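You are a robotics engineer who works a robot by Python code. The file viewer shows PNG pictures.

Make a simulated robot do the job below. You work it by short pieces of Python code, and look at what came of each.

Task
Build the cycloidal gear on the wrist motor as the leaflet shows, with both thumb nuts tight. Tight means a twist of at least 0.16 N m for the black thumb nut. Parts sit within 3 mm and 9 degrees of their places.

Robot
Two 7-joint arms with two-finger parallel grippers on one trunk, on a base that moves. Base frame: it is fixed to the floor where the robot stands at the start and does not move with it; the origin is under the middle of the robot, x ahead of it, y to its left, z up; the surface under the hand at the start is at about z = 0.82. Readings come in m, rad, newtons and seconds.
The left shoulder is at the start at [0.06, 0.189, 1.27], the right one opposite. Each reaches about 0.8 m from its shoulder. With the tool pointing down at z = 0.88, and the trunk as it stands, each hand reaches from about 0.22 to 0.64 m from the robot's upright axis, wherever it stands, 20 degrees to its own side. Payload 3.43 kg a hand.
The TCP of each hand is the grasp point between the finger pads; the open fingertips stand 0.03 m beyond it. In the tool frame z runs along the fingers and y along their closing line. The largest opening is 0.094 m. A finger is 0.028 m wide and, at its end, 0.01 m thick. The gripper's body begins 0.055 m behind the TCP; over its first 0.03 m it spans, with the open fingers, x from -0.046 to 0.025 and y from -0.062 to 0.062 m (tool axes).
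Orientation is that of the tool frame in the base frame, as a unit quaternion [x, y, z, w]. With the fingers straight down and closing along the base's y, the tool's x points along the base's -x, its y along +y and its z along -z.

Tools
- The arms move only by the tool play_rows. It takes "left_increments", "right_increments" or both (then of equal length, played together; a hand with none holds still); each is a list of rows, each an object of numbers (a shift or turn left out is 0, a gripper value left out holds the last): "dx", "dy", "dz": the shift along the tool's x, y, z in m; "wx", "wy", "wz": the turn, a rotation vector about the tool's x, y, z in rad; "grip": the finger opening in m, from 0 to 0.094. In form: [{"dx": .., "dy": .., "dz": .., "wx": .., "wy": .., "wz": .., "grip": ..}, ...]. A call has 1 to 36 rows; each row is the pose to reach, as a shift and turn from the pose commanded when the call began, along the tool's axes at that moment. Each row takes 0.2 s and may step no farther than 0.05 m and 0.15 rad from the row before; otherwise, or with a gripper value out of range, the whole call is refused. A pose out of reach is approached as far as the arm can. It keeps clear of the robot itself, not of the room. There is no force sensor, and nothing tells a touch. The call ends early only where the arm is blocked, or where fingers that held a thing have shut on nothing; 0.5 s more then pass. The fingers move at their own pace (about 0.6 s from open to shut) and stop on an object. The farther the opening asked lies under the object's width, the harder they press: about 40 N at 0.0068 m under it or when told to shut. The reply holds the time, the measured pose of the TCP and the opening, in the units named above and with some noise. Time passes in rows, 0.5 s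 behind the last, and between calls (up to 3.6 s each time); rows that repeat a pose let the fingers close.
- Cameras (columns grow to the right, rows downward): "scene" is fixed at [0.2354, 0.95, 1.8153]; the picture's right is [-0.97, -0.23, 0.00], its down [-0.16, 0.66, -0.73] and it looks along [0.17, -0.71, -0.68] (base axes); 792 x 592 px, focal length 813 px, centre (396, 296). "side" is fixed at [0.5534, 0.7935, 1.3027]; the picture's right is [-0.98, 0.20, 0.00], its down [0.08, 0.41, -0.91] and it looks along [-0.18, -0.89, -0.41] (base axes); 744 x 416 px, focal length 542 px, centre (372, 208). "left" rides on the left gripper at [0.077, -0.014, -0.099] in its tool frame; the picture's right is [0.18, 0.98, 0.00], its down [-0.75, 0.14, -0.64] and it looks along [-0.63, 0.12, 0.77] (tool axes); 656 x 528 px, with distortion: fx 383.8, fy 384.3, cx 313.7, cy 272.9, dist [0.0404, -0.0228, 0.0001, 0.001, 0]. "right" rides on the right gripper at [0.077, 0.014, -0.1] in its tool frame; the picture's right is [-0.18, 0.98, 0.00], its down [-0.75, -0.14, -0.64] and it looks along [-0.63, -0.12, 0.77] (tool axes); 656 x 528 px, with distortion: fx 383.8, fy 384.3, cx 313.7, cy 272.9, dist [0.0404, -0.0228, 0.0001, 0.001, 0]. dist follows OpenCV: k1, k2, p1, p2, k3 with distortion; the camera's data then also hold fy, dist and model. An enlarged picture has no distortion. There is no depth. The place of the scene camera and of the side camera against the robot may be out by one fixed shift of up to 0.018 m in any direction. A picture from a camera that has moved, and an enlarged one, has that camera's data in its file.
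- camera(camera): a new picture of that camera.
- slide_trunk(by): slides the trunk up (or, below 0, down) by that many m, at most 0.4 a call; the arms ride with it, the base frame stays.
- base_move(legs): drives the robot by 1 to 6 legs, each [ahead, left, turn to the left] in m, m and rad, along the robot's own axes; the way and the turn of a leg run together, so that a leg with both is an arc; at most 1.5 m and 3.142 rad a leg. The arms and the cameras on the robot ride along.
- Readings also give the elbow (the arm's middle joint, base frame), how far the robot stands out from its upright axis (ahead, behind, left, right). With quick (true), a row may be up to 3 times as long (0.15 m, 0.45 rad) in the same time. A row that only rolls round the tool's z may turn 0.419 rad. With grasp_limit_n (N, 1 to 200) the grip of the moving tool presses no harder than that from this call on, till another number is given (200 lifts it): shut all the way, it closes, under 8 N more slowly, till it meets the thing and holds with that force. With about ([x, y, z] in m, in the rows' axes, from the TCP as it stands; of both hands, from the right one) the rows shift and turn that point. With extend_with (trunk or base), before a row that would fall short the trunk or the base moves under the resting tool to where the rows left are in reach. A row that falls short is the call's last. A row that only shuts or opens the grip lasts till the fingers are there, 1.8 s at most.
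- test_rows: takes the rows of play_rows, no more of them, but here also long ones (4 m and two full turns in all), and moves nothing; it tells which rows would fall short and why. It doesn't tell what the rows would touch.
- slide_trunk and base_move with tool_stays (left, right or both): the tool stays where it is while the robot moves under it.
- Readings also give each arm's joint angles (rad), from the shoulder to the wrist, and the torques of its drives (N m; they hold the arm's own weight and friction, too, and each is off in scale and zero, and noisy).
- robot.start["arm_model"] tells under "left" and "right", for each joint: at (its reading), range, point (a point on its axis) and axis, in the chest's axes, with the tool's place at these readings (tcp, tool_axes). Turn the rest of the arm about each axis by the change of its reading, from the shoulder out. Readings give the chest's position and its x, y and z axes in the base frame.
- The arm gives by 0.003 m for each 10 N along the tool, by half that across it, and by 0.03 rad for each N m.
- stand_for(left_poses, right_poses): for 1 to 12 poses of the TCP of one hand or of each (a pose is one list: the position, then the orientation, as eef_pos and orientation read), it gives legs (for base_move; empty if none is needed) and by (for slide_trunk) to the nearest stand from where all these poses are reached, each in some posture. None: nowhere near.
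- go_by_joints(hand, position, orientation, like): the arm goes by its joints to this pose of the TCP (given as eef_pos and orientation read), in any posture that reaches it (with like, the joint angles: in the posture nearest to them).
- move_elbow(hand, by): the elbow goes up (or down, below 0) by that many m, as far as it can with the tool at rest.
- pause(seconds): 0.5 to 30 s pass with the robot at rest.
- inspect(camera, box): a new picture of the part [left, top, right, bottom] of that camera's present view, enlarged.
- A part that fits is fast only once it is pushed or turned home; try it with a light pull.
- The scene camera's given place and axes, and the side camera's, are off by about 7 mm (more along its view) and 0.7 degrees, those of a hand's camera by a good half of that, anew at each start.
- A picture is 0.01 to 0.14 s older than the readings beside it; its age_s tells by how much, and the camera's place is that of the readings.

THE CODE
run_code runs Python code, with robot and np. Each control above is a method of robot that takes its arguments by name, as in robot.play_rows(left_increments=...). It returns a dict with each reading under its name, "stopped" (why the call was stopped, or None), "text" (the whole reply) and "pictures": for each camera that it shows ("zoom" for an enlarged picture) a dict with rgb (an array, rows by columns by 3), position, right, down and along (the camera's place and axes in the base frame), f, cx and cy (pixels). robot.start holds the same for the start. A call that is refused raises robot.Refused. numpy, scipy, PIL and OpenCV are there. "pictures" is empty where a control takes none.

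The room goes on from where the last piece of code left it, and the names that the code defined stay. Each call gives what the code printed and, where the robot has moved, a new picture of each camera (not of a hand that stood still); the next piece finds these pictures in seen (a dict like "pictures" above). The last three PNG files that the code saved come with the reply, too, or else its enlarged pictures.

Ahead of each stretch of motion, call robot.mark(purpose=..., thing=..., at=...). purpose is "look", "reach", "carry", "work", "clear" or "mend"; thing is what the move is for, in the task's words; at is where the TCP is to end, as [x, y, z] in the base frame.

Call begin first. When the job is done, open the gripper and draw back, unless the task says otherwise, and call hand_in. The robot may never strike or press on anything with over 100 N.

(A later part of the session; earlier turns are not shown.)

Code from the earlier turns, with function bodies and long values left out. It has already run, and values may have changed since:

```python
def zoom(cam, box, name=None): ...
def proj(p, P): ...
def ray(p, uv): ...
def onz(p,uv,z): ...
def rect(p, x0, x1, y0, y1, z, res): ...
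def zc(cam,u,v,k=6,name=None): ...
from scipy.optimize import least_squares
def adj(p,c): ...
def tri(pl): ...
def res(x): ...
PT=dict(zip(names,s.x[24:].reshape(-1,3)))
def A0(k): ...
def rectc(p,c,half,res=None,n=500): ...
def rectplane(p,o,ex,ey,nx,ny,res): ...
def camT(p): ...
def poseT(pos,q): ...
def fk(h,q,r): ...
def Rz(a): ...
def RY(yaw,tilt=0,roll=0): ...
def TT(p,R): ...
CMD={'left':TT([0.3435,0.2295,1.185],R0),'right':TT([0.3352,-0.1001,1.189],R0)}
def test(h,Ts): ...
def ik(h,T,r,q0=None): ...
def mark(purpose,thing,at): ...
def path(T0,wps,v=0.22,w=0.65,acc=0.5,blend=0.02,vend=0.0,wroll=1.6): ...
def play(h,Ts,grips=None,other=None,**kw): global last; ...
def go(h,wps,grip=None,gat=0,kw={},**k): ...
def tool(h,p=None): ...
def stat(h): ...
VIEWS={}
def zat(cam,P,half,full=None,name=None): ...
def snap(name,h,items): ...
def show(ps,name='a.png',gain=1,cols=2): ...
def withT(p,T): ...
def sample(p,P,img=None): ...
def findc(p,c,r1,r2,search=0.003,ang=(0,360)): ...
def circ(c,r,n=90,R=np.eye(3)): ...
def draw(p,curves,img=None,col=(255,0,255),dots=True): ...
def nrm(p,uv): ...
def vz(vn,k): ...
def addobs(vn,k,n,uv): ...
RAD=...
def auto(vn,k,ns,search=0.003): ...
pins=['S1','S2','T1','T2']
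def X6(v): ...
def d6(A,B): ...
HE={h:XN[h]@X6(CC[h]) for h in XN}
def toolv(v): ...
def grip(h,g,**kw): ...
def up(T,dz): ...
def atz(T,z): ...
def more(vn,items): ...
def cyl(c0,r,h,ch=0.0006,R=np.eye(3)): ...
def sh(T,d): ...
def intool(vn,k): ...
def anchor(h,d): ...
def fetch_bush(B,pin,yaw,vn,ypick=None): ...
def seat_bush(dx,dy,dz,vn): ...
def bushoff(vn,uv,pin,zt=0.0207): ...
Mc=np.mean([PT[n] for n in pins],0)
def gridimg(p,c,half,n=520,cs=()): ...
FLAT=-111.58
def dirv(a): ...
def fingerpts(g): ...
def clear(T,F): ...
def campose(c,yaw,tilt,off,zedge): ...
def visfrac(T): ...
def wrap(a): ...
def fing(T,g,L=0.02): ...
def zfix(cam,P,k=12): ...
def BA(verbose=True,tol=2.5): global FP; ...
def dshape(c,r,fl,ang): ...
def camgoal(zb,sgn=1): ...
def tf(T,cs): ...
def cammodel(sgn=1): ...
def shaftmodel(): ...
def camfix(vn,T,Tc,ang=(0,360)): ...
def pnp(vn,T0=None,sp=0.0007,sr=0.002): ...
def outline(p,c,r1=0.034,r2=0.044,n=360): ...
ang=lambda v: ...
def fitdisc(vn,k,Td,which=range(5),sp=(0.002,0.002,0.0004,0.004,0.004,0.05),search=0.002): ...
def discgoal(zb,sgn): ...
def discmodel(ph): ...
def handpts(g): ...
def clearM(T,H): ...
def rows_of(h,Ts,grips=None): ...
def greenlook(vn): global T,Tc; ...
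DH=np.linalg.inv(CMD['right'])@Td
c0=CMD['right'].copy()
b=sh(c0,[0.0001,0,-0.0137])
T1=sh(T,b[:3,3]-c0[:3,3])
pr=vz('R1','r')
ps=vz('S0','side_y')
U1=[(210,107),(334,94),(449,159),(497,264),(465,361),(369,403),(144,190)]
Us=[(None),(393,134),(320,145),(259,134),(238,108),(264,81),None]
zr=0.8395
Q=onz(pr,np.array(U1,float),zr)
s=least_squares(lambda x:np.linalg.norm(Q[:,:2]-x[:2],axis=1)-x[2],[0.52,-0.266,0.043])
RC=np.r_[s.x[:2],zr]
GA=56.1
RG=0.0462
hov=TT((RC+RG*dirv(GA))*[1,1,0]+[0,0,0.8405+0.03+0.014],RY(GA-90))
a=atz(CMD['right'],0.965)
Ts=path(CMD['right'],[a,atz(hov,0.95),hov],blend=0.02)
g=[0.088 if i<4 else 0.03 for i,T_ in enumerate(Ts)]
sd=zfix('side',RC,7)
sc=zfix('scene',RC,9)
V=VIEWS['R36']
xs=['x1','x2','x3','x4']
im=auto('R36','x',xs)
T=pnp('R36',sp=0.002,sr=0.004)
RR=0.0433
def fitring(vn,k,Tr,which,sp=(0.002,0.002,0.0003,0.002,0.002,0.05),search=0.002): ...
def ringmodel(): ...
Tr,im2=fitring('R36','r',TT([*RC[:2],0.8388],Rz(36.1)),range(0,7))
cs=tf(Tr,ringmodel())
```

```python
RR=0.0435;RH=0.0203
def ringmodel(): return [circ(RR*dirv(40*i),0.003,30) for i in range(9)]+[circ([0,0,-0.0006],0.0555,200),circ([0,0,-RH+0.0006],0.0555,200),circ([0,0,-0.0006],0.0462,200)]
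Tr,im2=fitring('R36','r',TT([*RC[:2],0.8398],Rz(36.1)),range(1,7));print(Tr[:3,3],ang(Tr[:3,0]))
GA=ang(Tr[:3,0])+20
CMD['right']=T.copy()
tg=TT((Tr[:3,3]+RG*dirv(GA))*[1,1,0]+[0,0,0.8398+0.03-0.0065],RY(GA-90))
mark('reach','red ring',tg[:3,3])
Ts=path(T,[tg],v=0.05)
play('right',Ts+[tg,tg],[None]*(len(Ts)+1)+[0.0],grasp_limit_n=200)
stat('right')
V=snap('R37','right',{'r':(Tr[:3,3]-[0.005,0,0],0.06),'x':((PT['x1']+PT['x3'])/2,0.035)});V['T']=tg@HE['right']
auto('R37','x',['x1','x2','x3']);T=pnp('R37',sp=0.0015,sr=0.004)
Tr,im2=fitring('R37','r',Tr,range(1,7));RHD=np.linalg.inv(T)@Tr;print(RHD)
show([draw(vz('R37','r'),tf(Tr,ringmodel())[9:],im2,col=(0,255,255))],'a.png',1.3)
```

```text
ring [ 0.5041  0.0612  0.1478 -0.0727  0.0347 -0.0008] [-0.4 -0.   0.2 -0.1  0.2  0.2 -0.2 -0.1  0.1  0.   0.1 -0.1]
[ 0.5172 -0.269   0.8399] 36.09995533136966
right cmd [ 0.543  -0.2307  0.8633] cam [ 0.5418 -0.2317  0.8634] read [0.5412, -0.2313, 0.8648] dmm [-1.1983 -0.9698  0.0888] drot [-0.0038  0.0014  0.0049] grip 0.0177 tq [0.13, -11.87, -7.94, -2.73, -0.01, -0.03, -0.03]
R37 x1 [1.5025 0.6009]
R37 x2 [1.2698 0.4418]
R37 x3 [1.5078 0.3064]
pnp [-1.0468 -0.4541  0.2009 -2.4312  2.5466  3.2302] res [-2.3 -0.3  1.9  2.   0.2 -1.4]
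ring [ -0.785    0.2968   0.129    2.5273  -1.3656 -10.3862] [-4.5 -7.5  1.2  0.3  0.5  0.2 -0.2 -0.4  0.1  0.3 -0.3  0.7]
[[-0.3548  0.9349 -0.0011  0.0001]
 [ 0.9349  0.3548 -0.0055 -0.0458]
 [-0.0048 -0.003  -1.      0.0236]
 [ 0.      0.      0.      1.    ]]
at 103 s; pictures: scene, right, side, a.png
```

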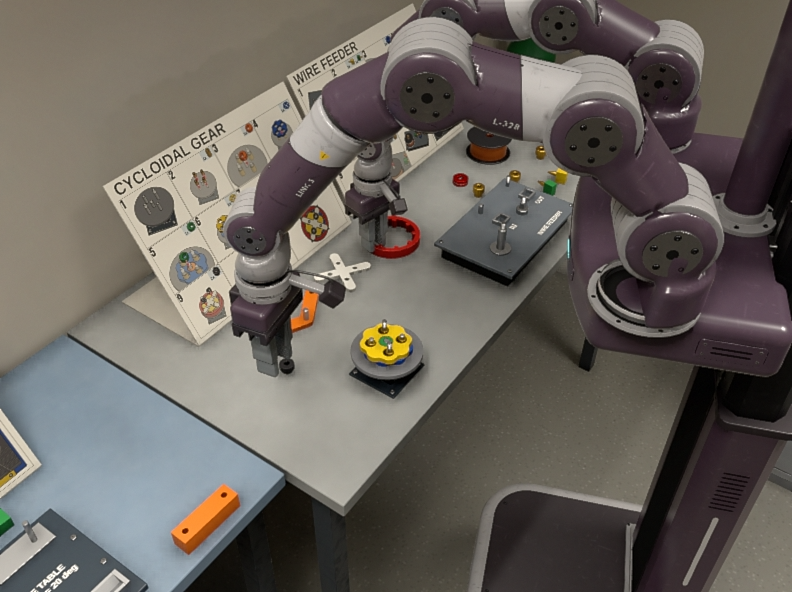

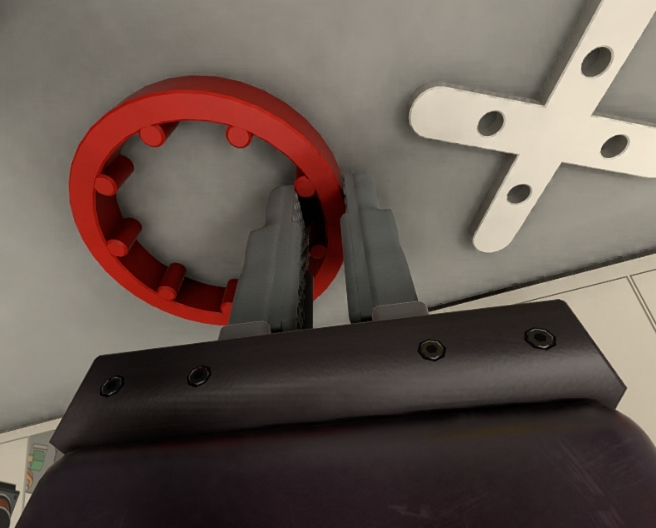

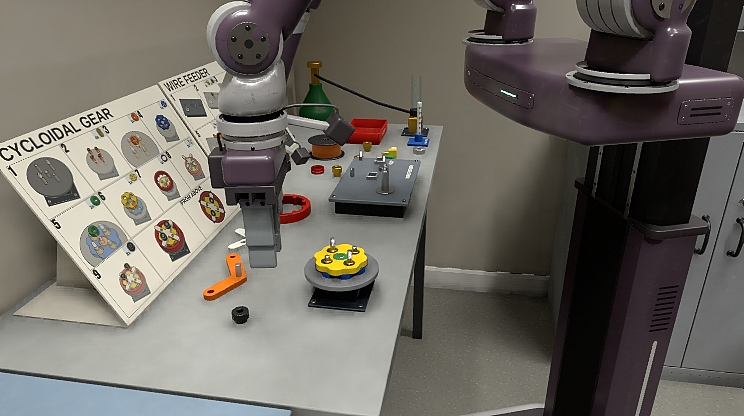

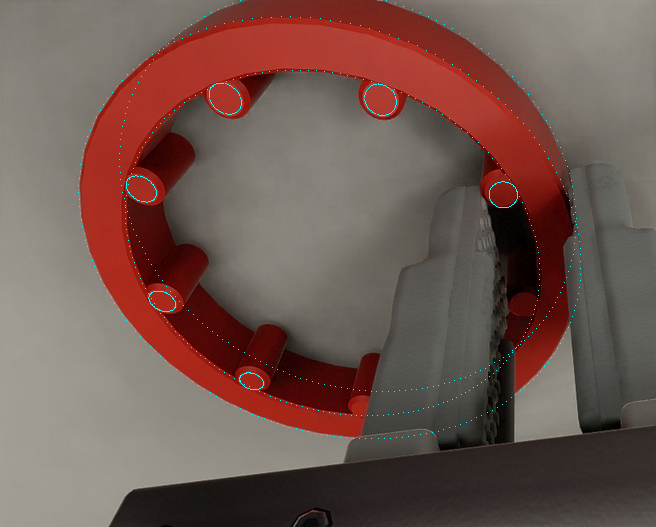

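```python
def ringgoal(zb): return TT(Mc*[1,1,0]+[0,0,zb+RH],Rz(FLAT+160))
hv=ringgoal(Mc[2]+0.02+0.010)@np.linalg.inv(RHD)
Ts=path(CMD['right'],[atz(CMD['right'],hv[2,3]+0.03),up(hv,0.03),hv],blend=0.03,v=0.16,acc=0.3)
print(len(Ts),test('right',Ts))
mark('carry','red ring',hv[:3,3])
play('right',Ts);stat('right')
def ringlook(vn,T0=None,sp=0.002,sr=0.004,pn=('S1','T2'),tilt=0.03):
    global T,Tr,RHD
    T0=CMD['right'] if T0 is None else T0
    V=snap(vn,'right',{'r':((T0@RHD)[:3,3]-[0.005,0,0],0.06),'m':(Mc+[-0.005,-0.01,0.03],0.03)});V['T']=T0@HE['right']
    im=auto(vn,'m',list(pn));T=pnp(vn,T0,sp=sp,sr=sr)
    Tr,im2=fitring(vn,'r',T@RHD,range(2,7),sp=(0.001,0.001,0.002,tilt,tilt,0.02),search=0.003);RHD=np.linalg.inv(T)@Tr
    print(RHD[:3,3],'err',d6(Tr,ringgoal(Mc[2]))*1000)
    sd=zfix('side',Mc+[0,0,0.025],7);sc=zfix('scene',Mc+[0,0,0.025],8.5);cs=tf(Tr,ringmodel())
    show([draw(vz(vn,'r'),cs[9:],im2,col=(0,255,255)),im,draw(sd,cs,col=(0,255,255)),draw(sc,cs,col=(0,255,255))],'a.png',1.3)
ringlook('R38')
```

```text
19 every row is in reach
right cmd [0.4588 0.1067 0.9428] cam [0.4574 0.1063 0.9409] read [0.4569, 0.1074, 0.9417] dmm [-1.4619 -0.402  -1.9018] drot [-0.0059 -0.0041  0.0003] grip 0.0176 tq [0.14, -12.21, -8.86, -3.31, 0.01, 0.05, -0.06]
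R38 S1 [ 2.0053 -0.4211]
R38 T2 [ 2.1173 -0.456 ]
pnp [-1.9196  0.1747 -0.9702 -5.5517 -2.8061 -0.2265] res [-0.1 -0.2  0.1  0.2]
ring [-0.1492 -0.0793 -0.3197  0.795   3.1991 -1.0834] [ 0.  -0.1 -0.   0.6 -0.1 -0.8  0.   0.3  0.1  0. ]
[ 0.     -0.046   0.0239] err [-1.903  -0.1166 28.9036 -7.4152 -0.0911 -1.32  ]
at 108 s; pictures: scene, right, side, a.png
```

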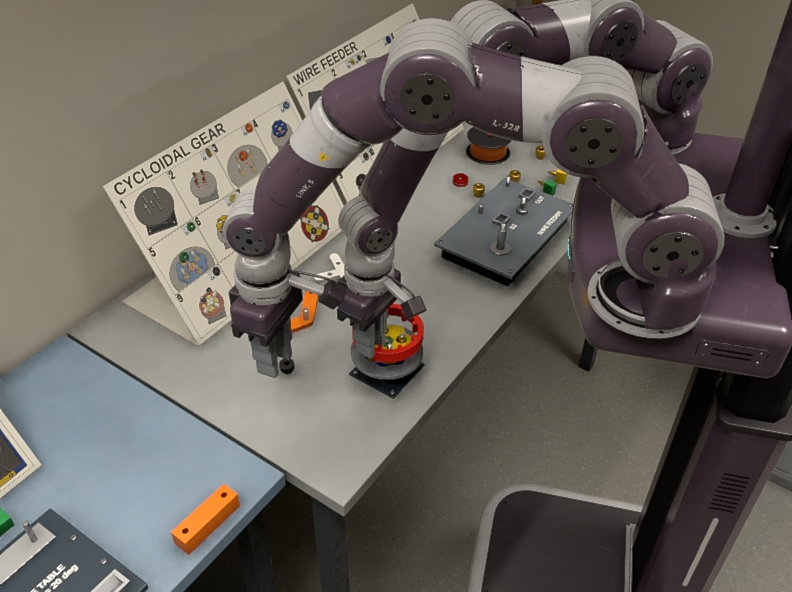

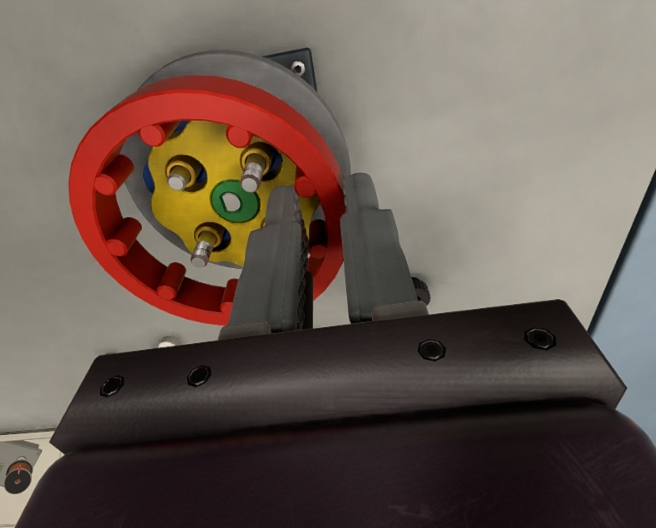

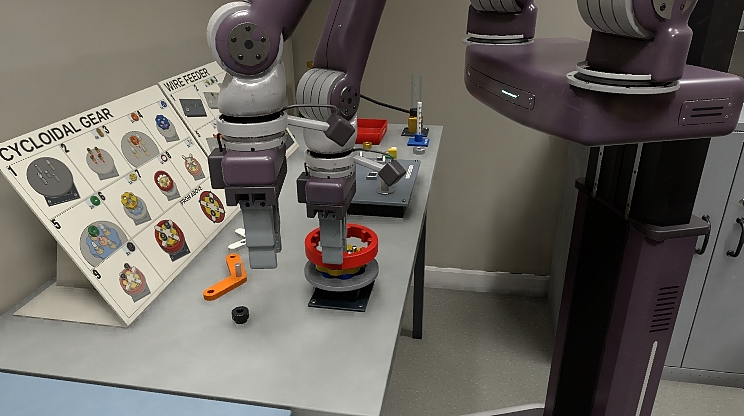

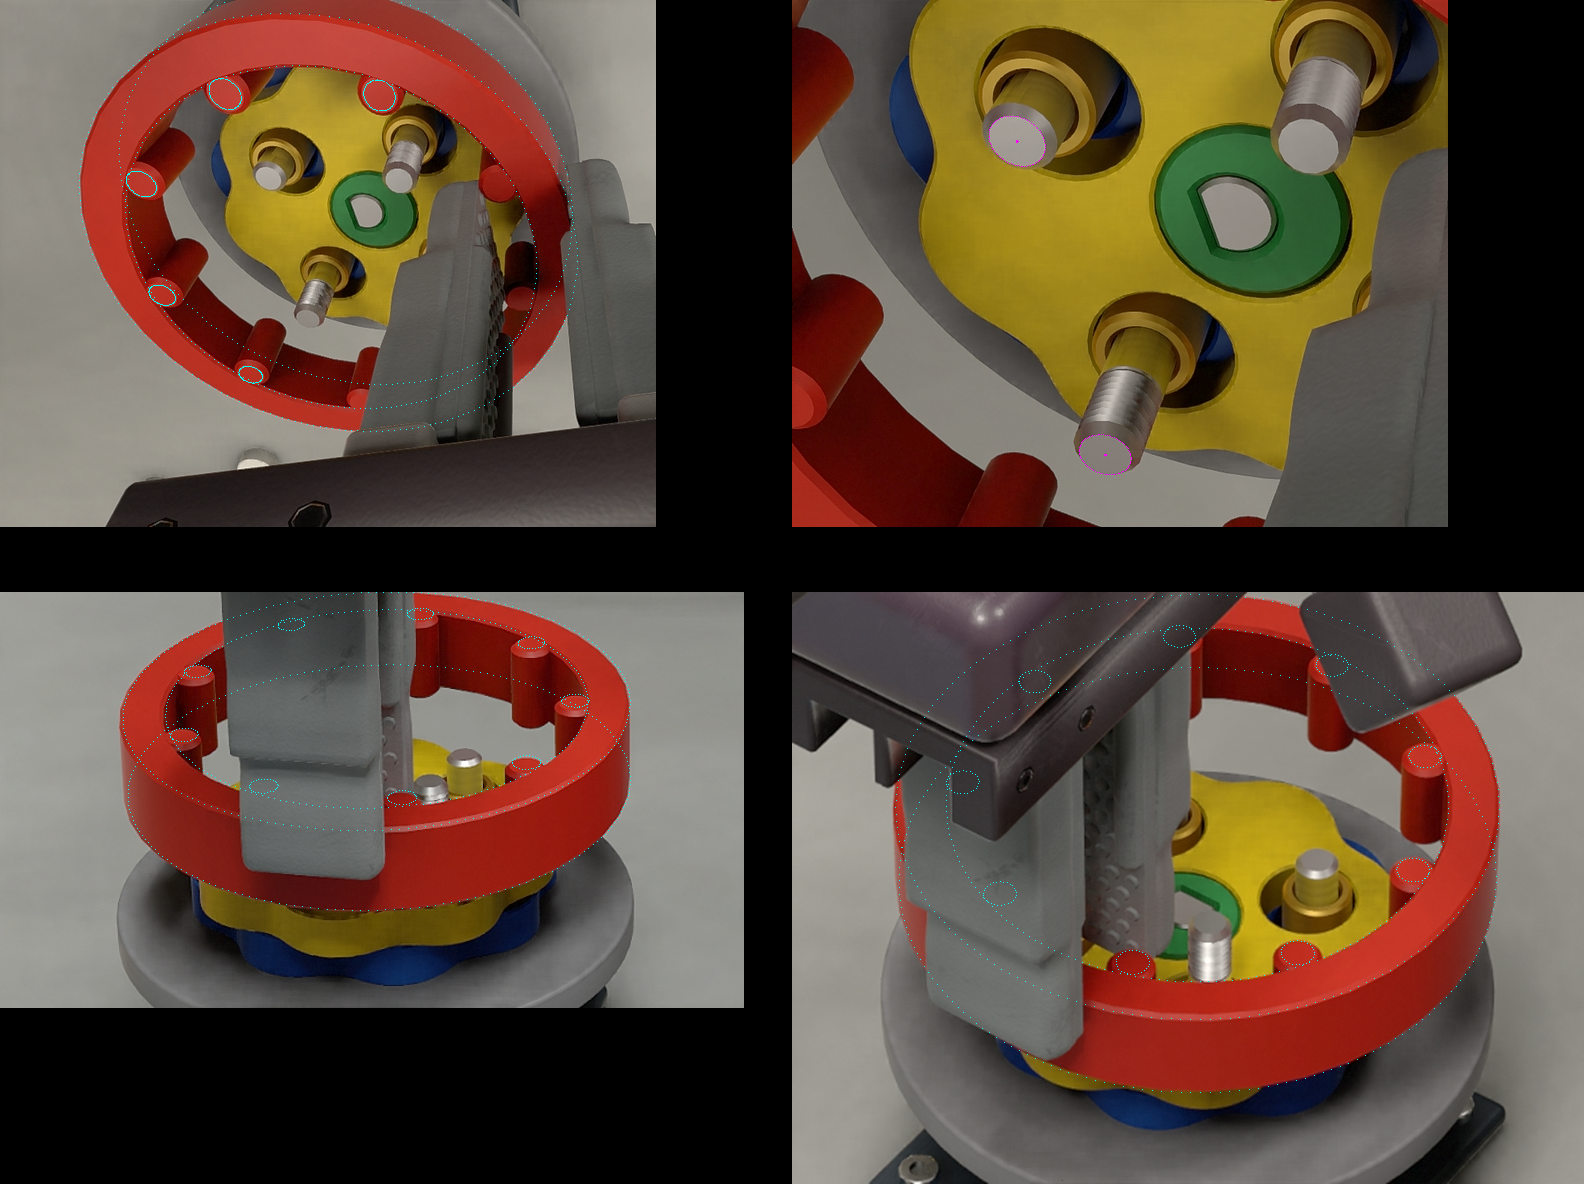

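```python
for nm,sg,ph in(('blue',1,22.5),('yellow',-1,0)):
    O=tf(discgoal(0,sg),discmodel(ph))[5][:,:2]
    print(nm,[round((np.linalg.norm(O-(Mc+RR*dirv(FLAT+40*i))[:2],axis=1).min()-0.004)*1000,1) for i in range(9)])
e=d6(Tr,ringgoal(Mc[2]+0.0212));c0=CMD['right'].copy()
b=sh(c0,-e[:3])
mark('carry','red ring',b[:3,3])
go('right',[up(b,0.003),b],v=0.02,blend=0.002)
ringlook('R39',sh(T,-e[:3]),0.0007,0.002,pn=('S1','T2','T1'),tilt=0.004)
```

```text
blue [np.float64(0.4), np.float64(0.4), np.float64(0.4), np.float64(0.3), np.float64(0.3), np.float64(0.3), np.float64(0.3), np.float64(0.4), np.float64(0.4)]
yellow [np.float64(0.3), np.float64(0.3), np.float64(0.3), np.float64(0.4), np.float64(0.4), np.float64(0.4), np.float64(0.4), np.float64(0.3), np.float64(0.3)]
R39 S1 [0.0365 0.3913]
R39 T2 [-0.1562  0.4523]
R39 T1 [-0.0129  0.2043]
pnp [-2.0599  0.1884 -0.5477 -6.8874 -2.6738  0.0403] res [-0.4 -0.1  0.1  0.3  0.3 -0.3]
ring [-0.0259  0.0092 -0.0153  0.2944 -0.0422 -0.8596] [ 0.1 -0.3 -0.1  0.6 -0.1 -0.5  0.4  0.2 -0.3  0. ]
[ 0.0001 -0.046   0.0239] err [-0.1561 -0.0353 21.6673 -8.5244  0.2285 -1.9153]
at 109 s; pictures: scene, right, side, a.png
```

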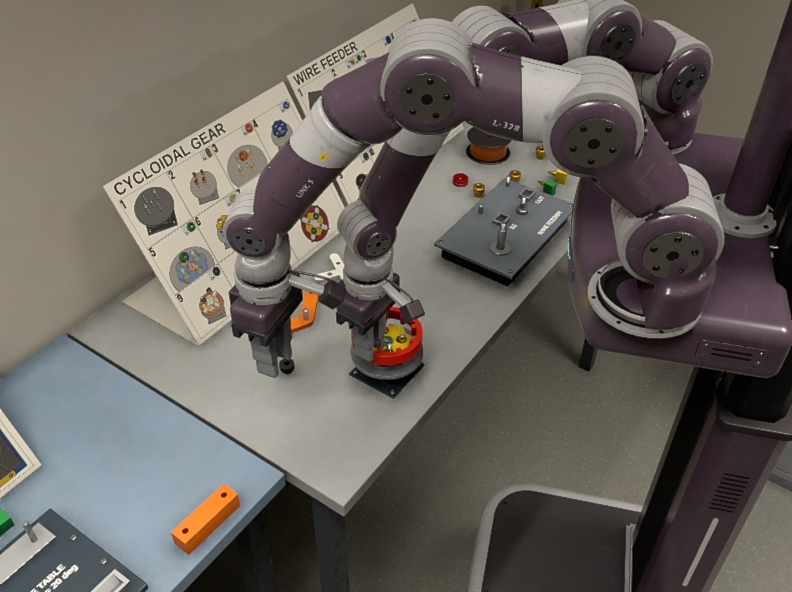

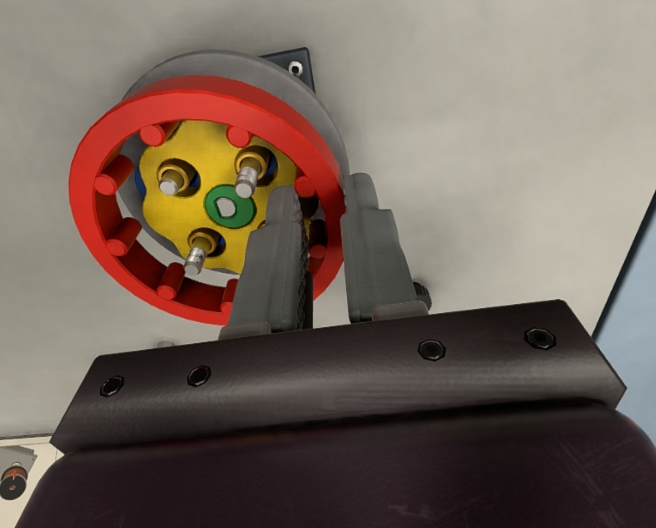

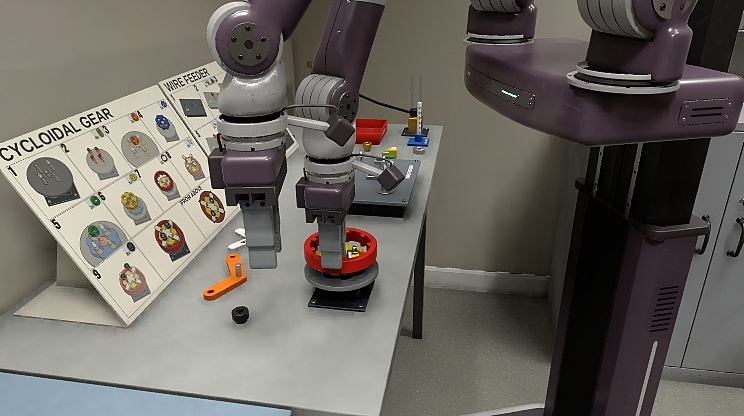

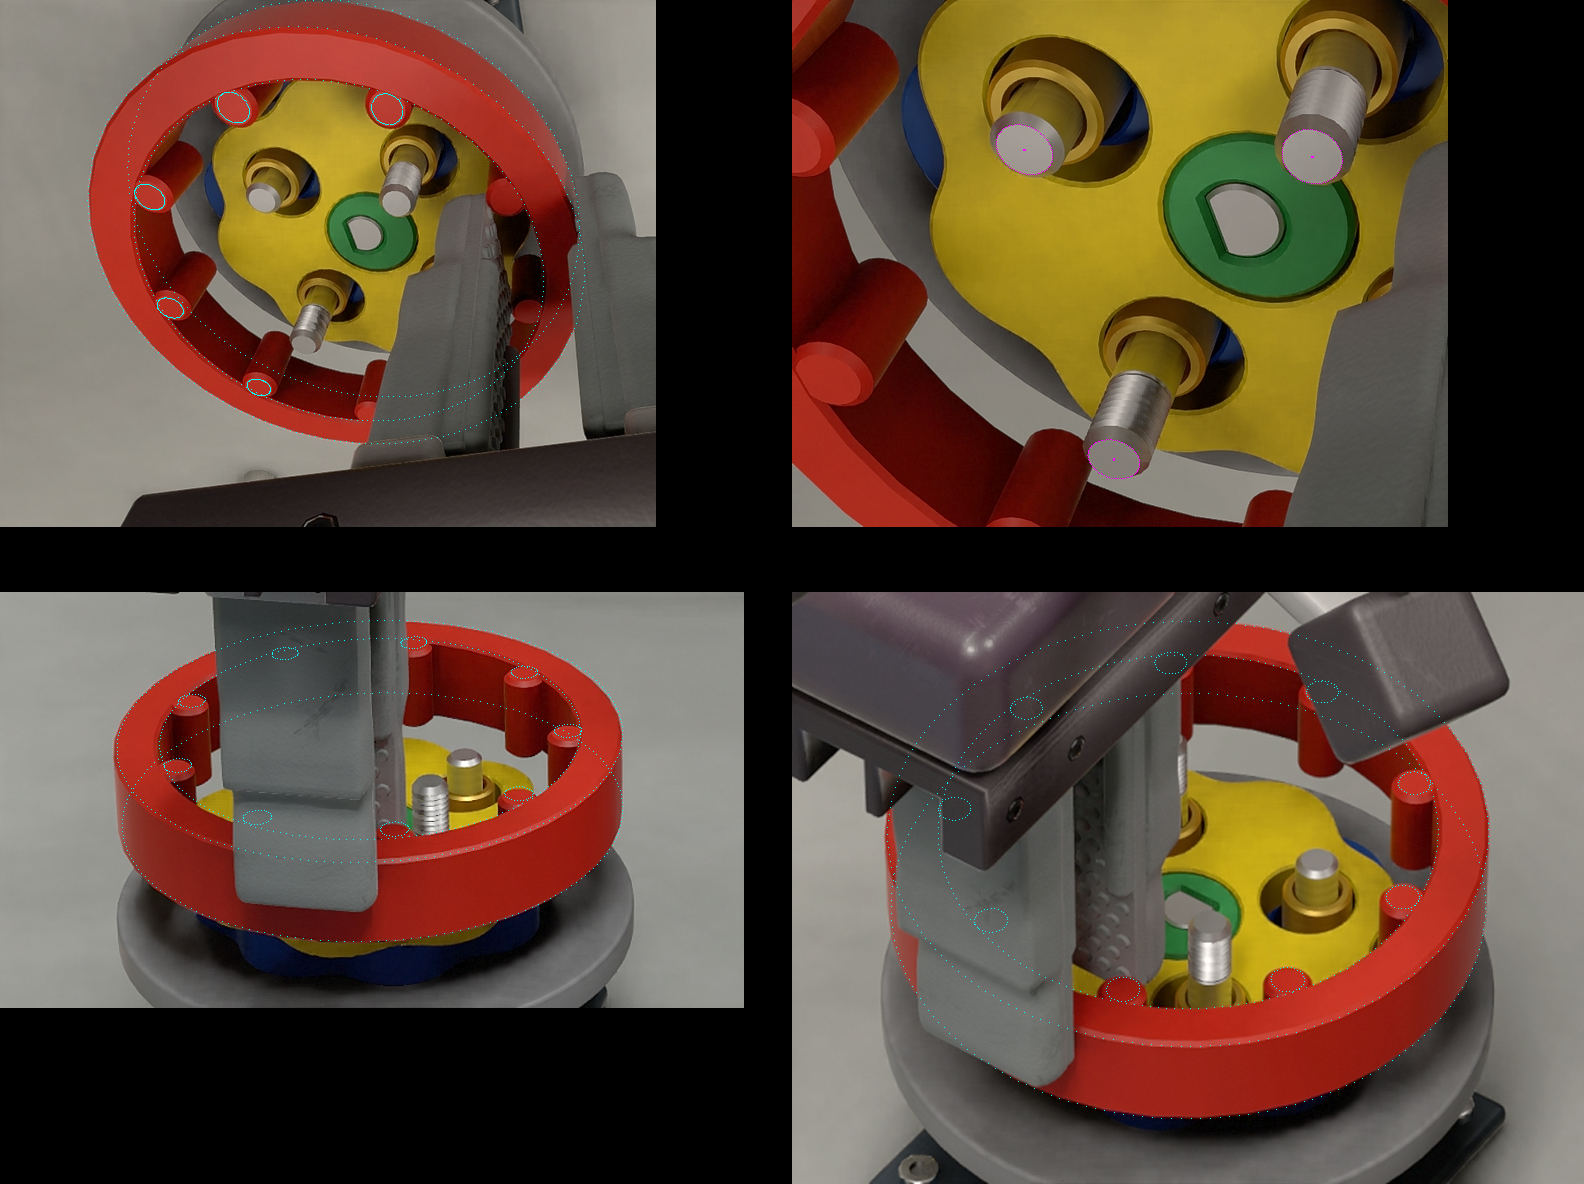

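```python
dz=(Mc[2]+0.0197+0.0007+0.03)-T[2,3];print(dz,clear(up(T,dz),fingerpts(0.023))*1000)
d=np.array([0.0001,0,dz]);b=sh(CMD['right'],d)
mark('carry','red ring',b[:3,3])
go('right',[b],v=0.015);stat('right')
ringlook('R40',sh(T,d),0.001,0.003,pn=('S1','T2','T1'),tilt=0.02)
```

```text
-0.014976110863896164 [28.0957  1.1312  0.4703 28.5262]
right cmd [0.4608 0.1069 0.9202] cam [0.4603 0.1067 0.9195] read [0.46, 0.1066, 0.9201] dmm [-0.5597 -0.1901 -0.6509] drot [-0.0065 -0.0018 -0.0014] grip 0.0176 tq [0.92, -11.52, -8.15, -3.51, -0.07, 0.17, -0.11]
R40 S1 [-0.4711  0.6049]
R40 T2 [-0.5322  0.6401]
R40 T1 [-0.5686  0.551 ]
pnp [-1.5489 -0.2807 -0.3244 -6.8332 -2.1835 -1.4876] res [-0.3  0.   0.2 -0.1  0.   0. ]
ring [-0.0818 -0.0296 -1.5396 31.762  22.8881 -1.4082] [ 0.6 -1.  -0.8  2.2 -0.   0.1  3.4 -6.4 -2.   1.1]
[ 0.0001 -0.0461  0.0255] err [ 0.3438 -0.5718  5.3812 -4.4425 39.656  -5.0169]
at 110 s; pictures: scene, right, side, a.png
```

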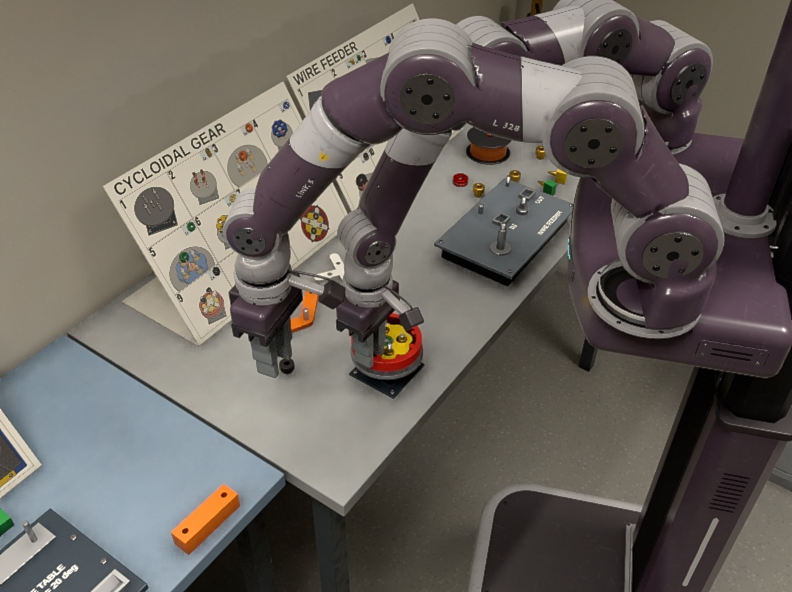

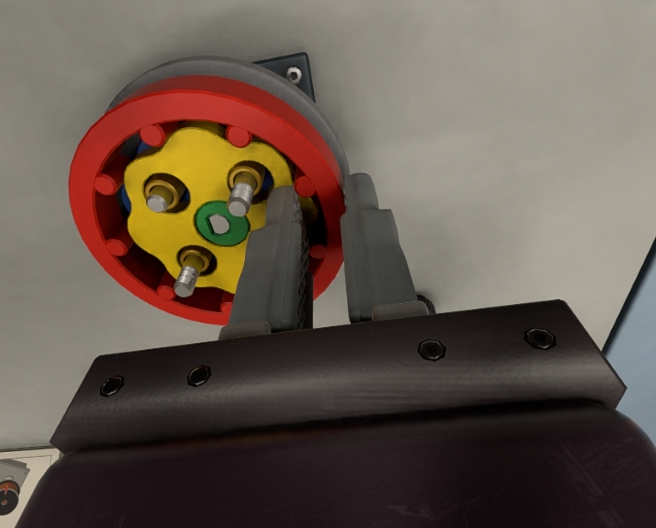

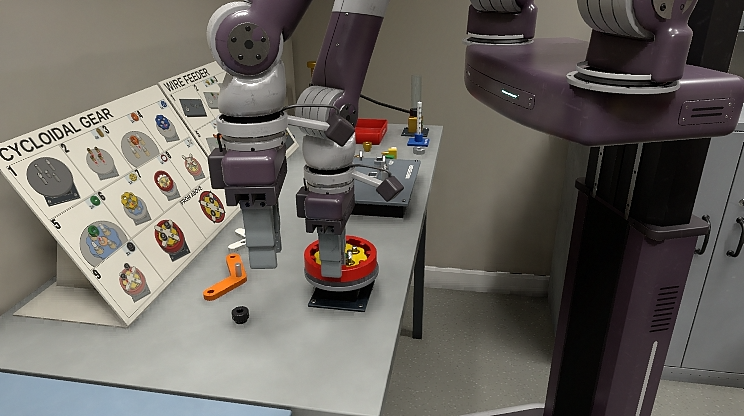

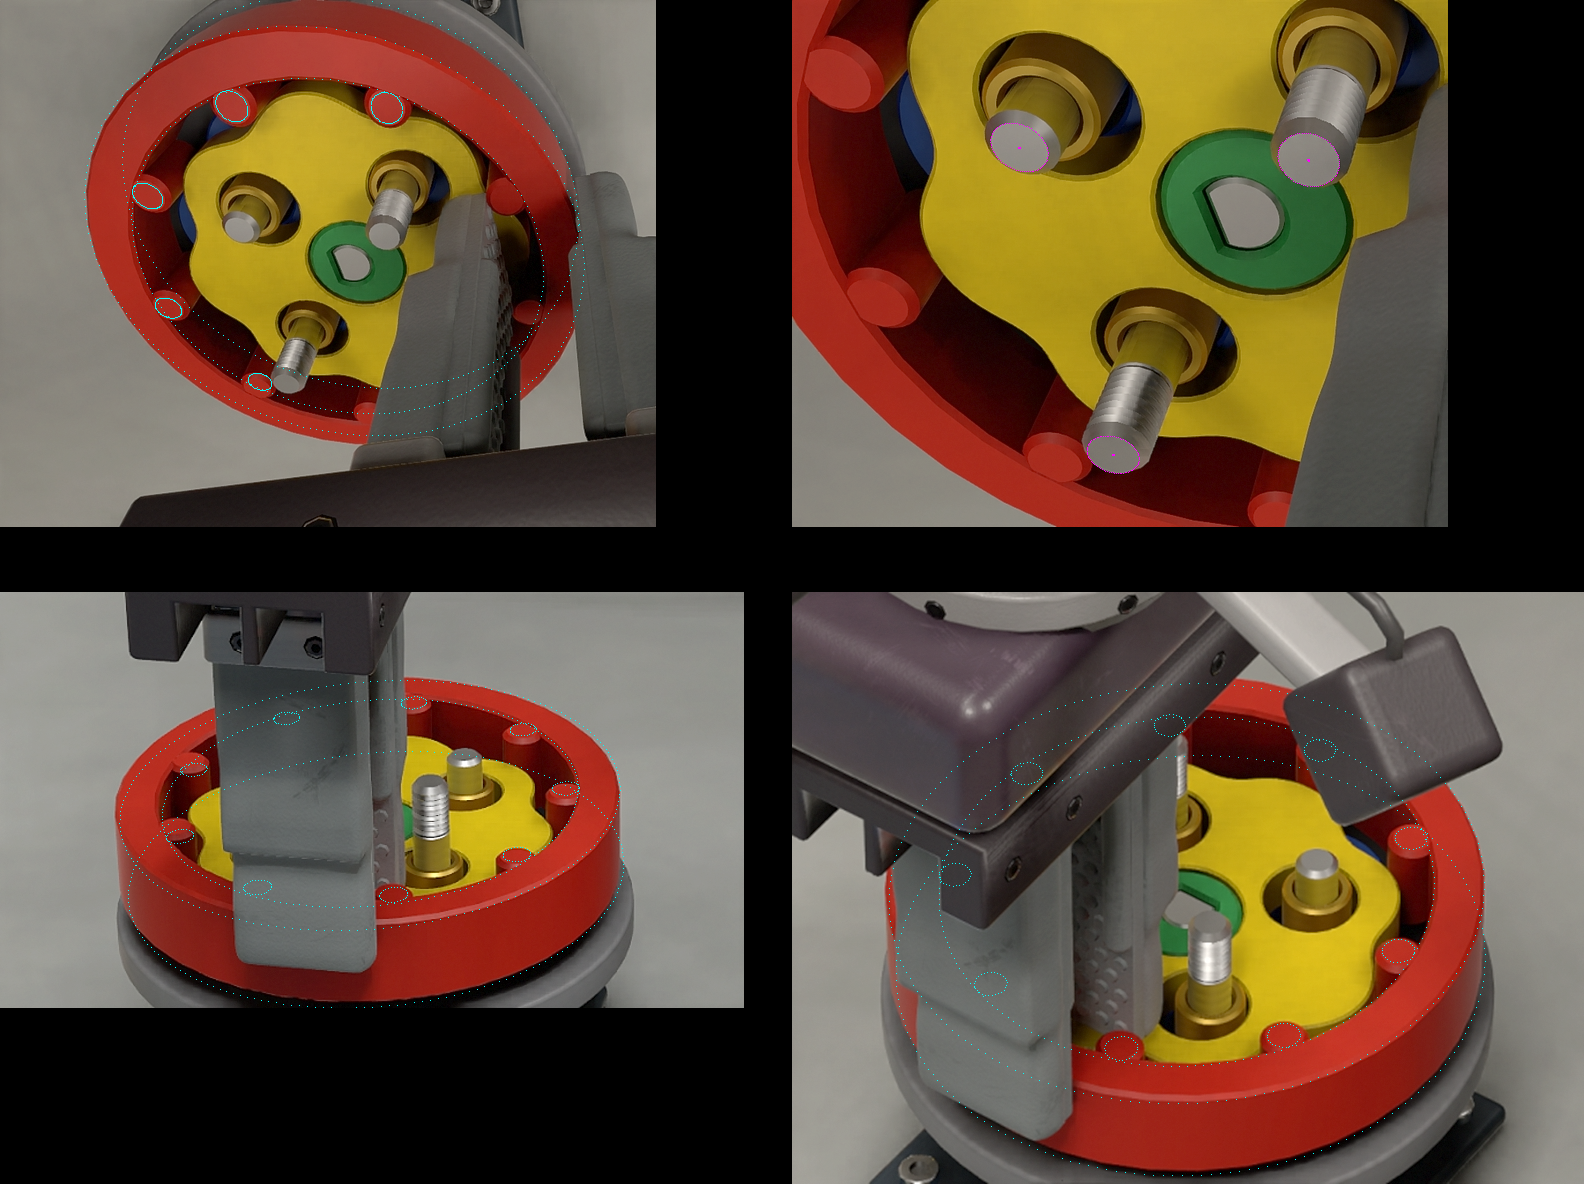

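```python
c0=CMD['right'].copy()
mark('clear','red ring',c0[:3,3])
play('right',[c0],[0.0225]);stat('right')
V=snap('R41','right',{'r':(Mc+[0,0,0.02],0.06),'m':(Mc+[-0.005,-0.01,0.03],0.03)});V['T']=T@HE['right']
im=auto('R41','m',['S1','T2','T1']);T=pnp('R41',T)
sd=zfix('side',Mc+[0,0,0.015],7);sc=zfix('scene',Mc+[0,0,0.015],8.5);cs=tf(ringgoal(Mc[2]),ringmodel())
show([draw(vz('R41','r'),cs,col=(0,255,255)),draw(sd,cs,col=(0,255,255)),draw(sc,cs,col=(0,255,255))],'a.png',1.3)
XC=np.mean([PT[n] for n in xs],0);print(XC,[ang(PT[n]-XC) for n in xs])
show([gridimg(vz('R1','x'),XC,0.06,n=600)],'b.png')
```

```text
right cmd [0.4608 0.1069 0.9202] cam [0.4605 0.1061 0.9195] read [0.46, 0.106, 0.9191] dmm [-0.315  -0.7681 -0.6235] drot [-0.0069 -0.0005 -0.0019] grip 0.0228 tq [-0.19, -11.52, -8.57, -3.57, -0.04, 0.04, -0.05]
R41 S1 [-0.2051  0.6822]
R41 T2 [-0.2401  0.6224]
R41 T1 [-0.2439  0.6166]
pnp [-1.3204 -0.8632 -0.2702 -6.9561 -1.095  -1.813 ] res [-0.4  0.1  0.3 -0.1  0.  -0. ]
[ 0.5805 -0.1514  0.8271] [np.float64(-144.37158246204143), np.float64(125.7131078494644), np.float64(-54.22074137506598), np.float64(35.65624026341055)]
at 111 s; pictures: scene, right, side, a.png, b.png
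```

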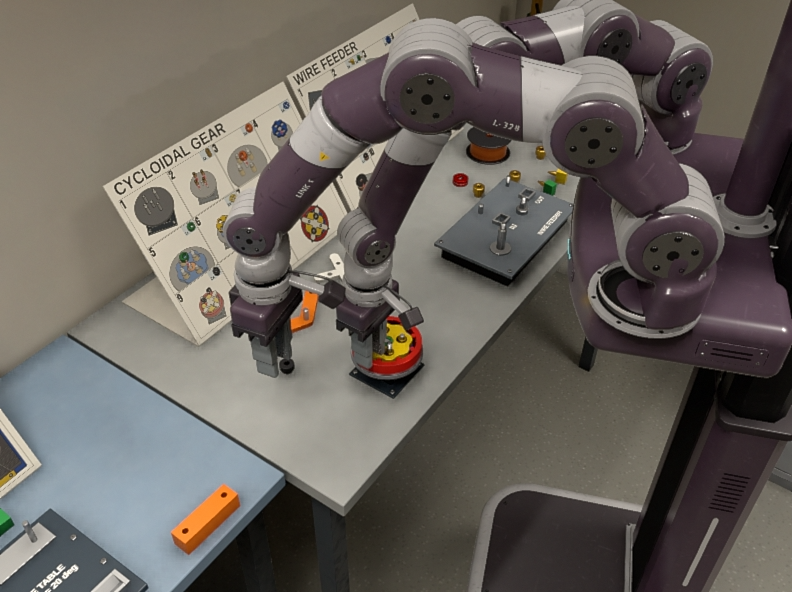

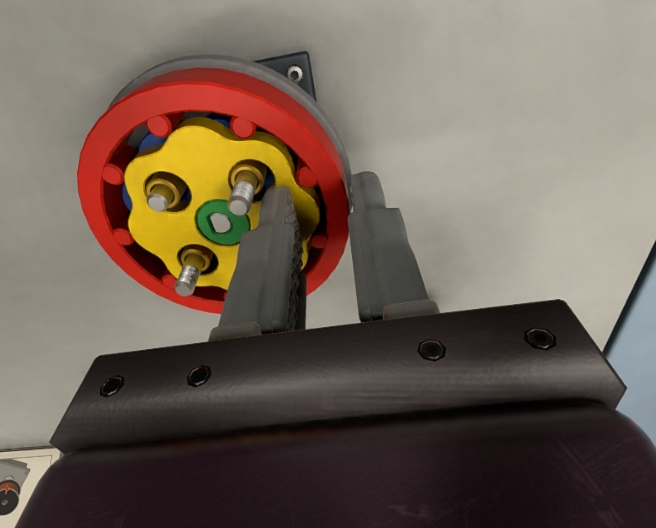

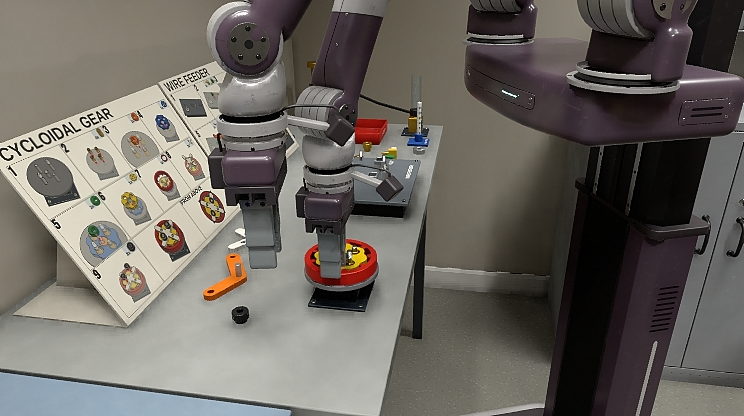

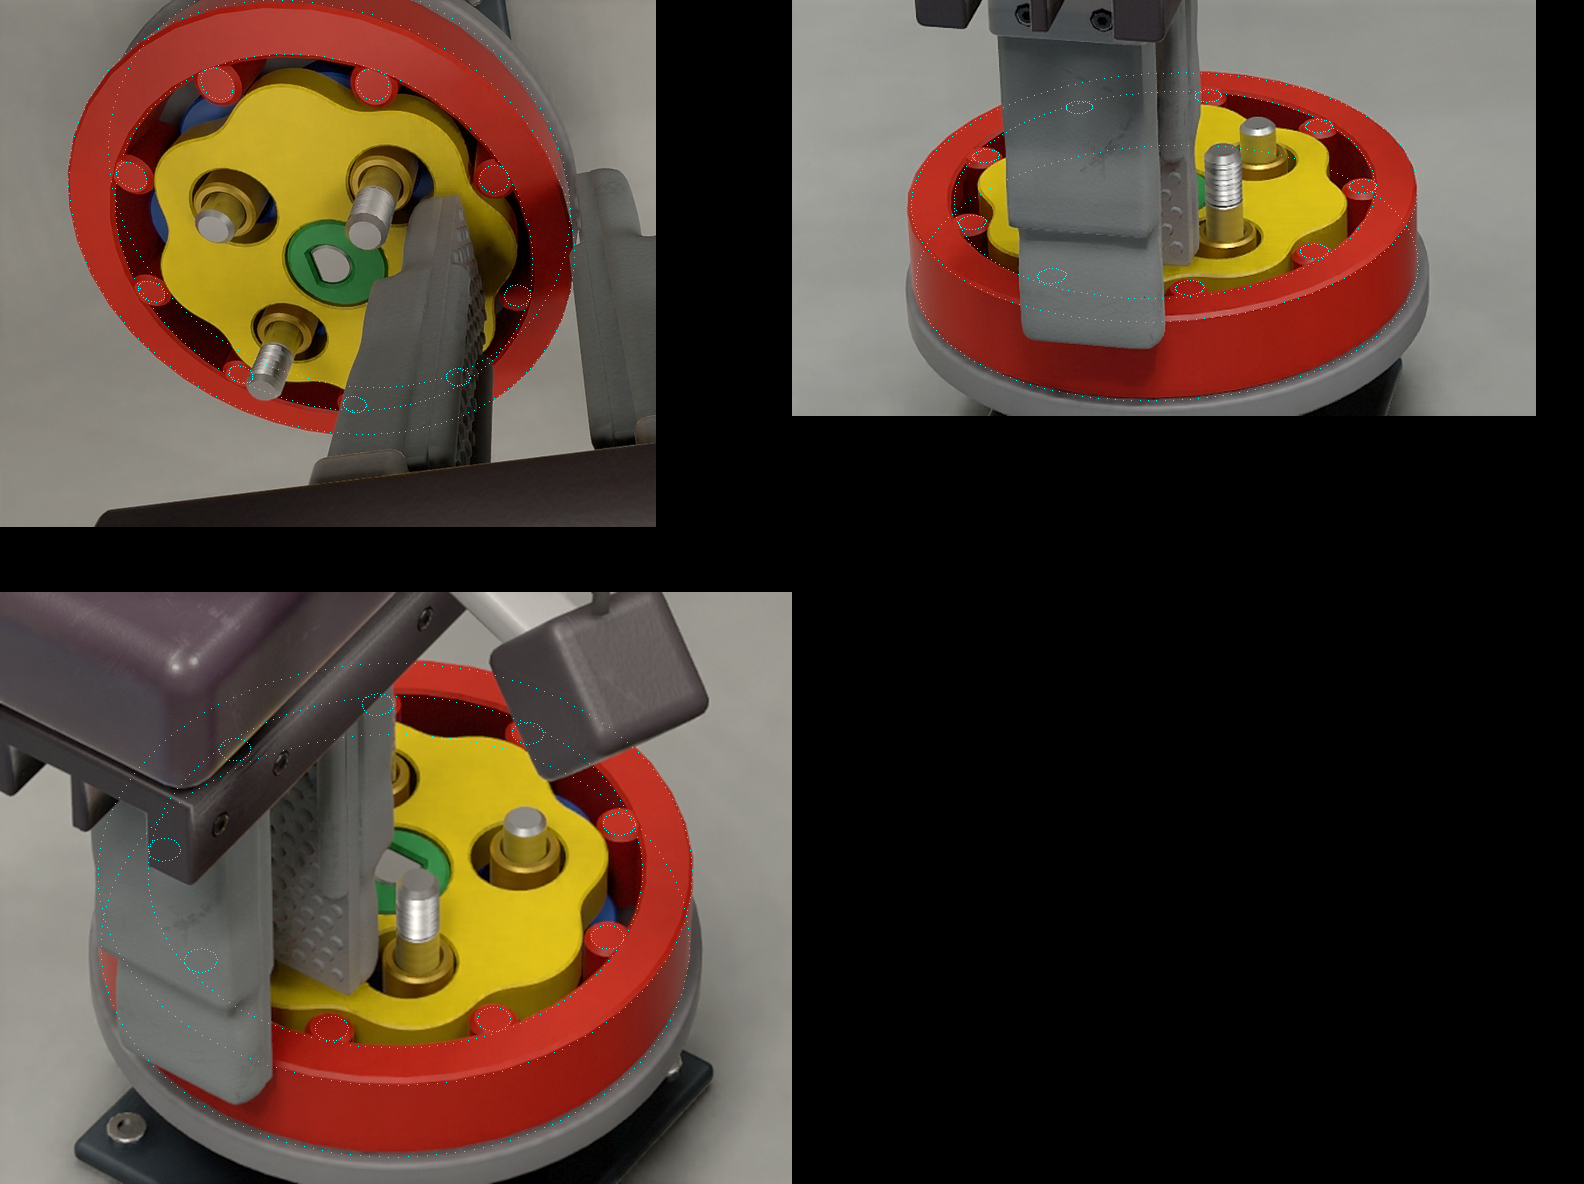

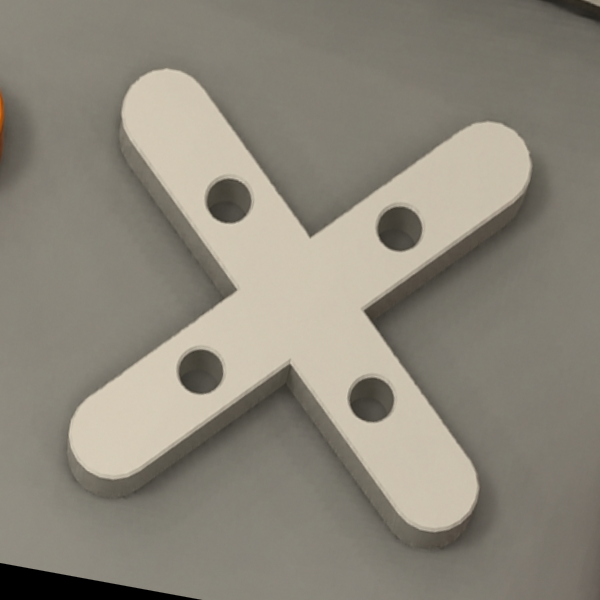

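```python
anchor('right',[-0.0006,-0.0006,-0.0003,-0.003,0,-0.001])
XA=35.7
tg=TT((XC+0.026*dirv(XA))*[1,1,0]+[0,0,0.856],RY(XA))
a=sh(atz(CMD['right'],0.968),0.002*dirv(68))
Ts=path(CMD['right'],[a,atz(tg,0.93),tg],blend=0.022)
g=[None if i<4 else 0.034 for i,T_ in enumerate(Ts)]
print(test('right',Ts),[round(clearM(T_,handpts(x or 0.0225))*1000) for T_,x in zip(Ts,g)])
mark('reach','white cross',tg[:3,3])
play('right',Ts,g);stat('right')
V=snap('R42','right',{'x':(XC,0.04)});V['T']=tg@HE['right']
im=auto('R42','x',xs,0.004);T=pnp('R42',sp=0.002,sr=0.004)
sc=zfix('scene',XC+0.02*dirv(XA),10)
show([im,draw(sc,fing(T,0.034))],'a.png',1.2)
```

```text
every row is in reach [3, 16, 33, 28, 35, 51, 50, 76, 111, 135, 148, 148, 148, 148]
right cmd [ 0.6017 -0.1363  0.856 ] cam [ 0.6001 -0.1342  0.8557] read [0.602, -0.1339, 0.8565] dmm [-1.5611  2.0404 -0.3022] drot [-0.0012  0.0018  0.0014] grip 0.0336 tq [-0.02, -12.5, -8.76, -3.8, -0.02, 0.01, -0.08]
R42 x1 [ 0.3191 -1.7779]
R42 x2 [ 0.1861 -1.911 ]
R42 x3 [ 0.2104 -2.4493]
R42 x4 [ 0.5545 -2.0288]
pnp [-0.1134  2.2715 -0.6769 -1.941   0.192   3.6683] res [-2.1 -3.7 -0.5  1.5  2.8  2.   0.4 -1. ]
at 115 s; pictures: scene, right, side, a.png
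```

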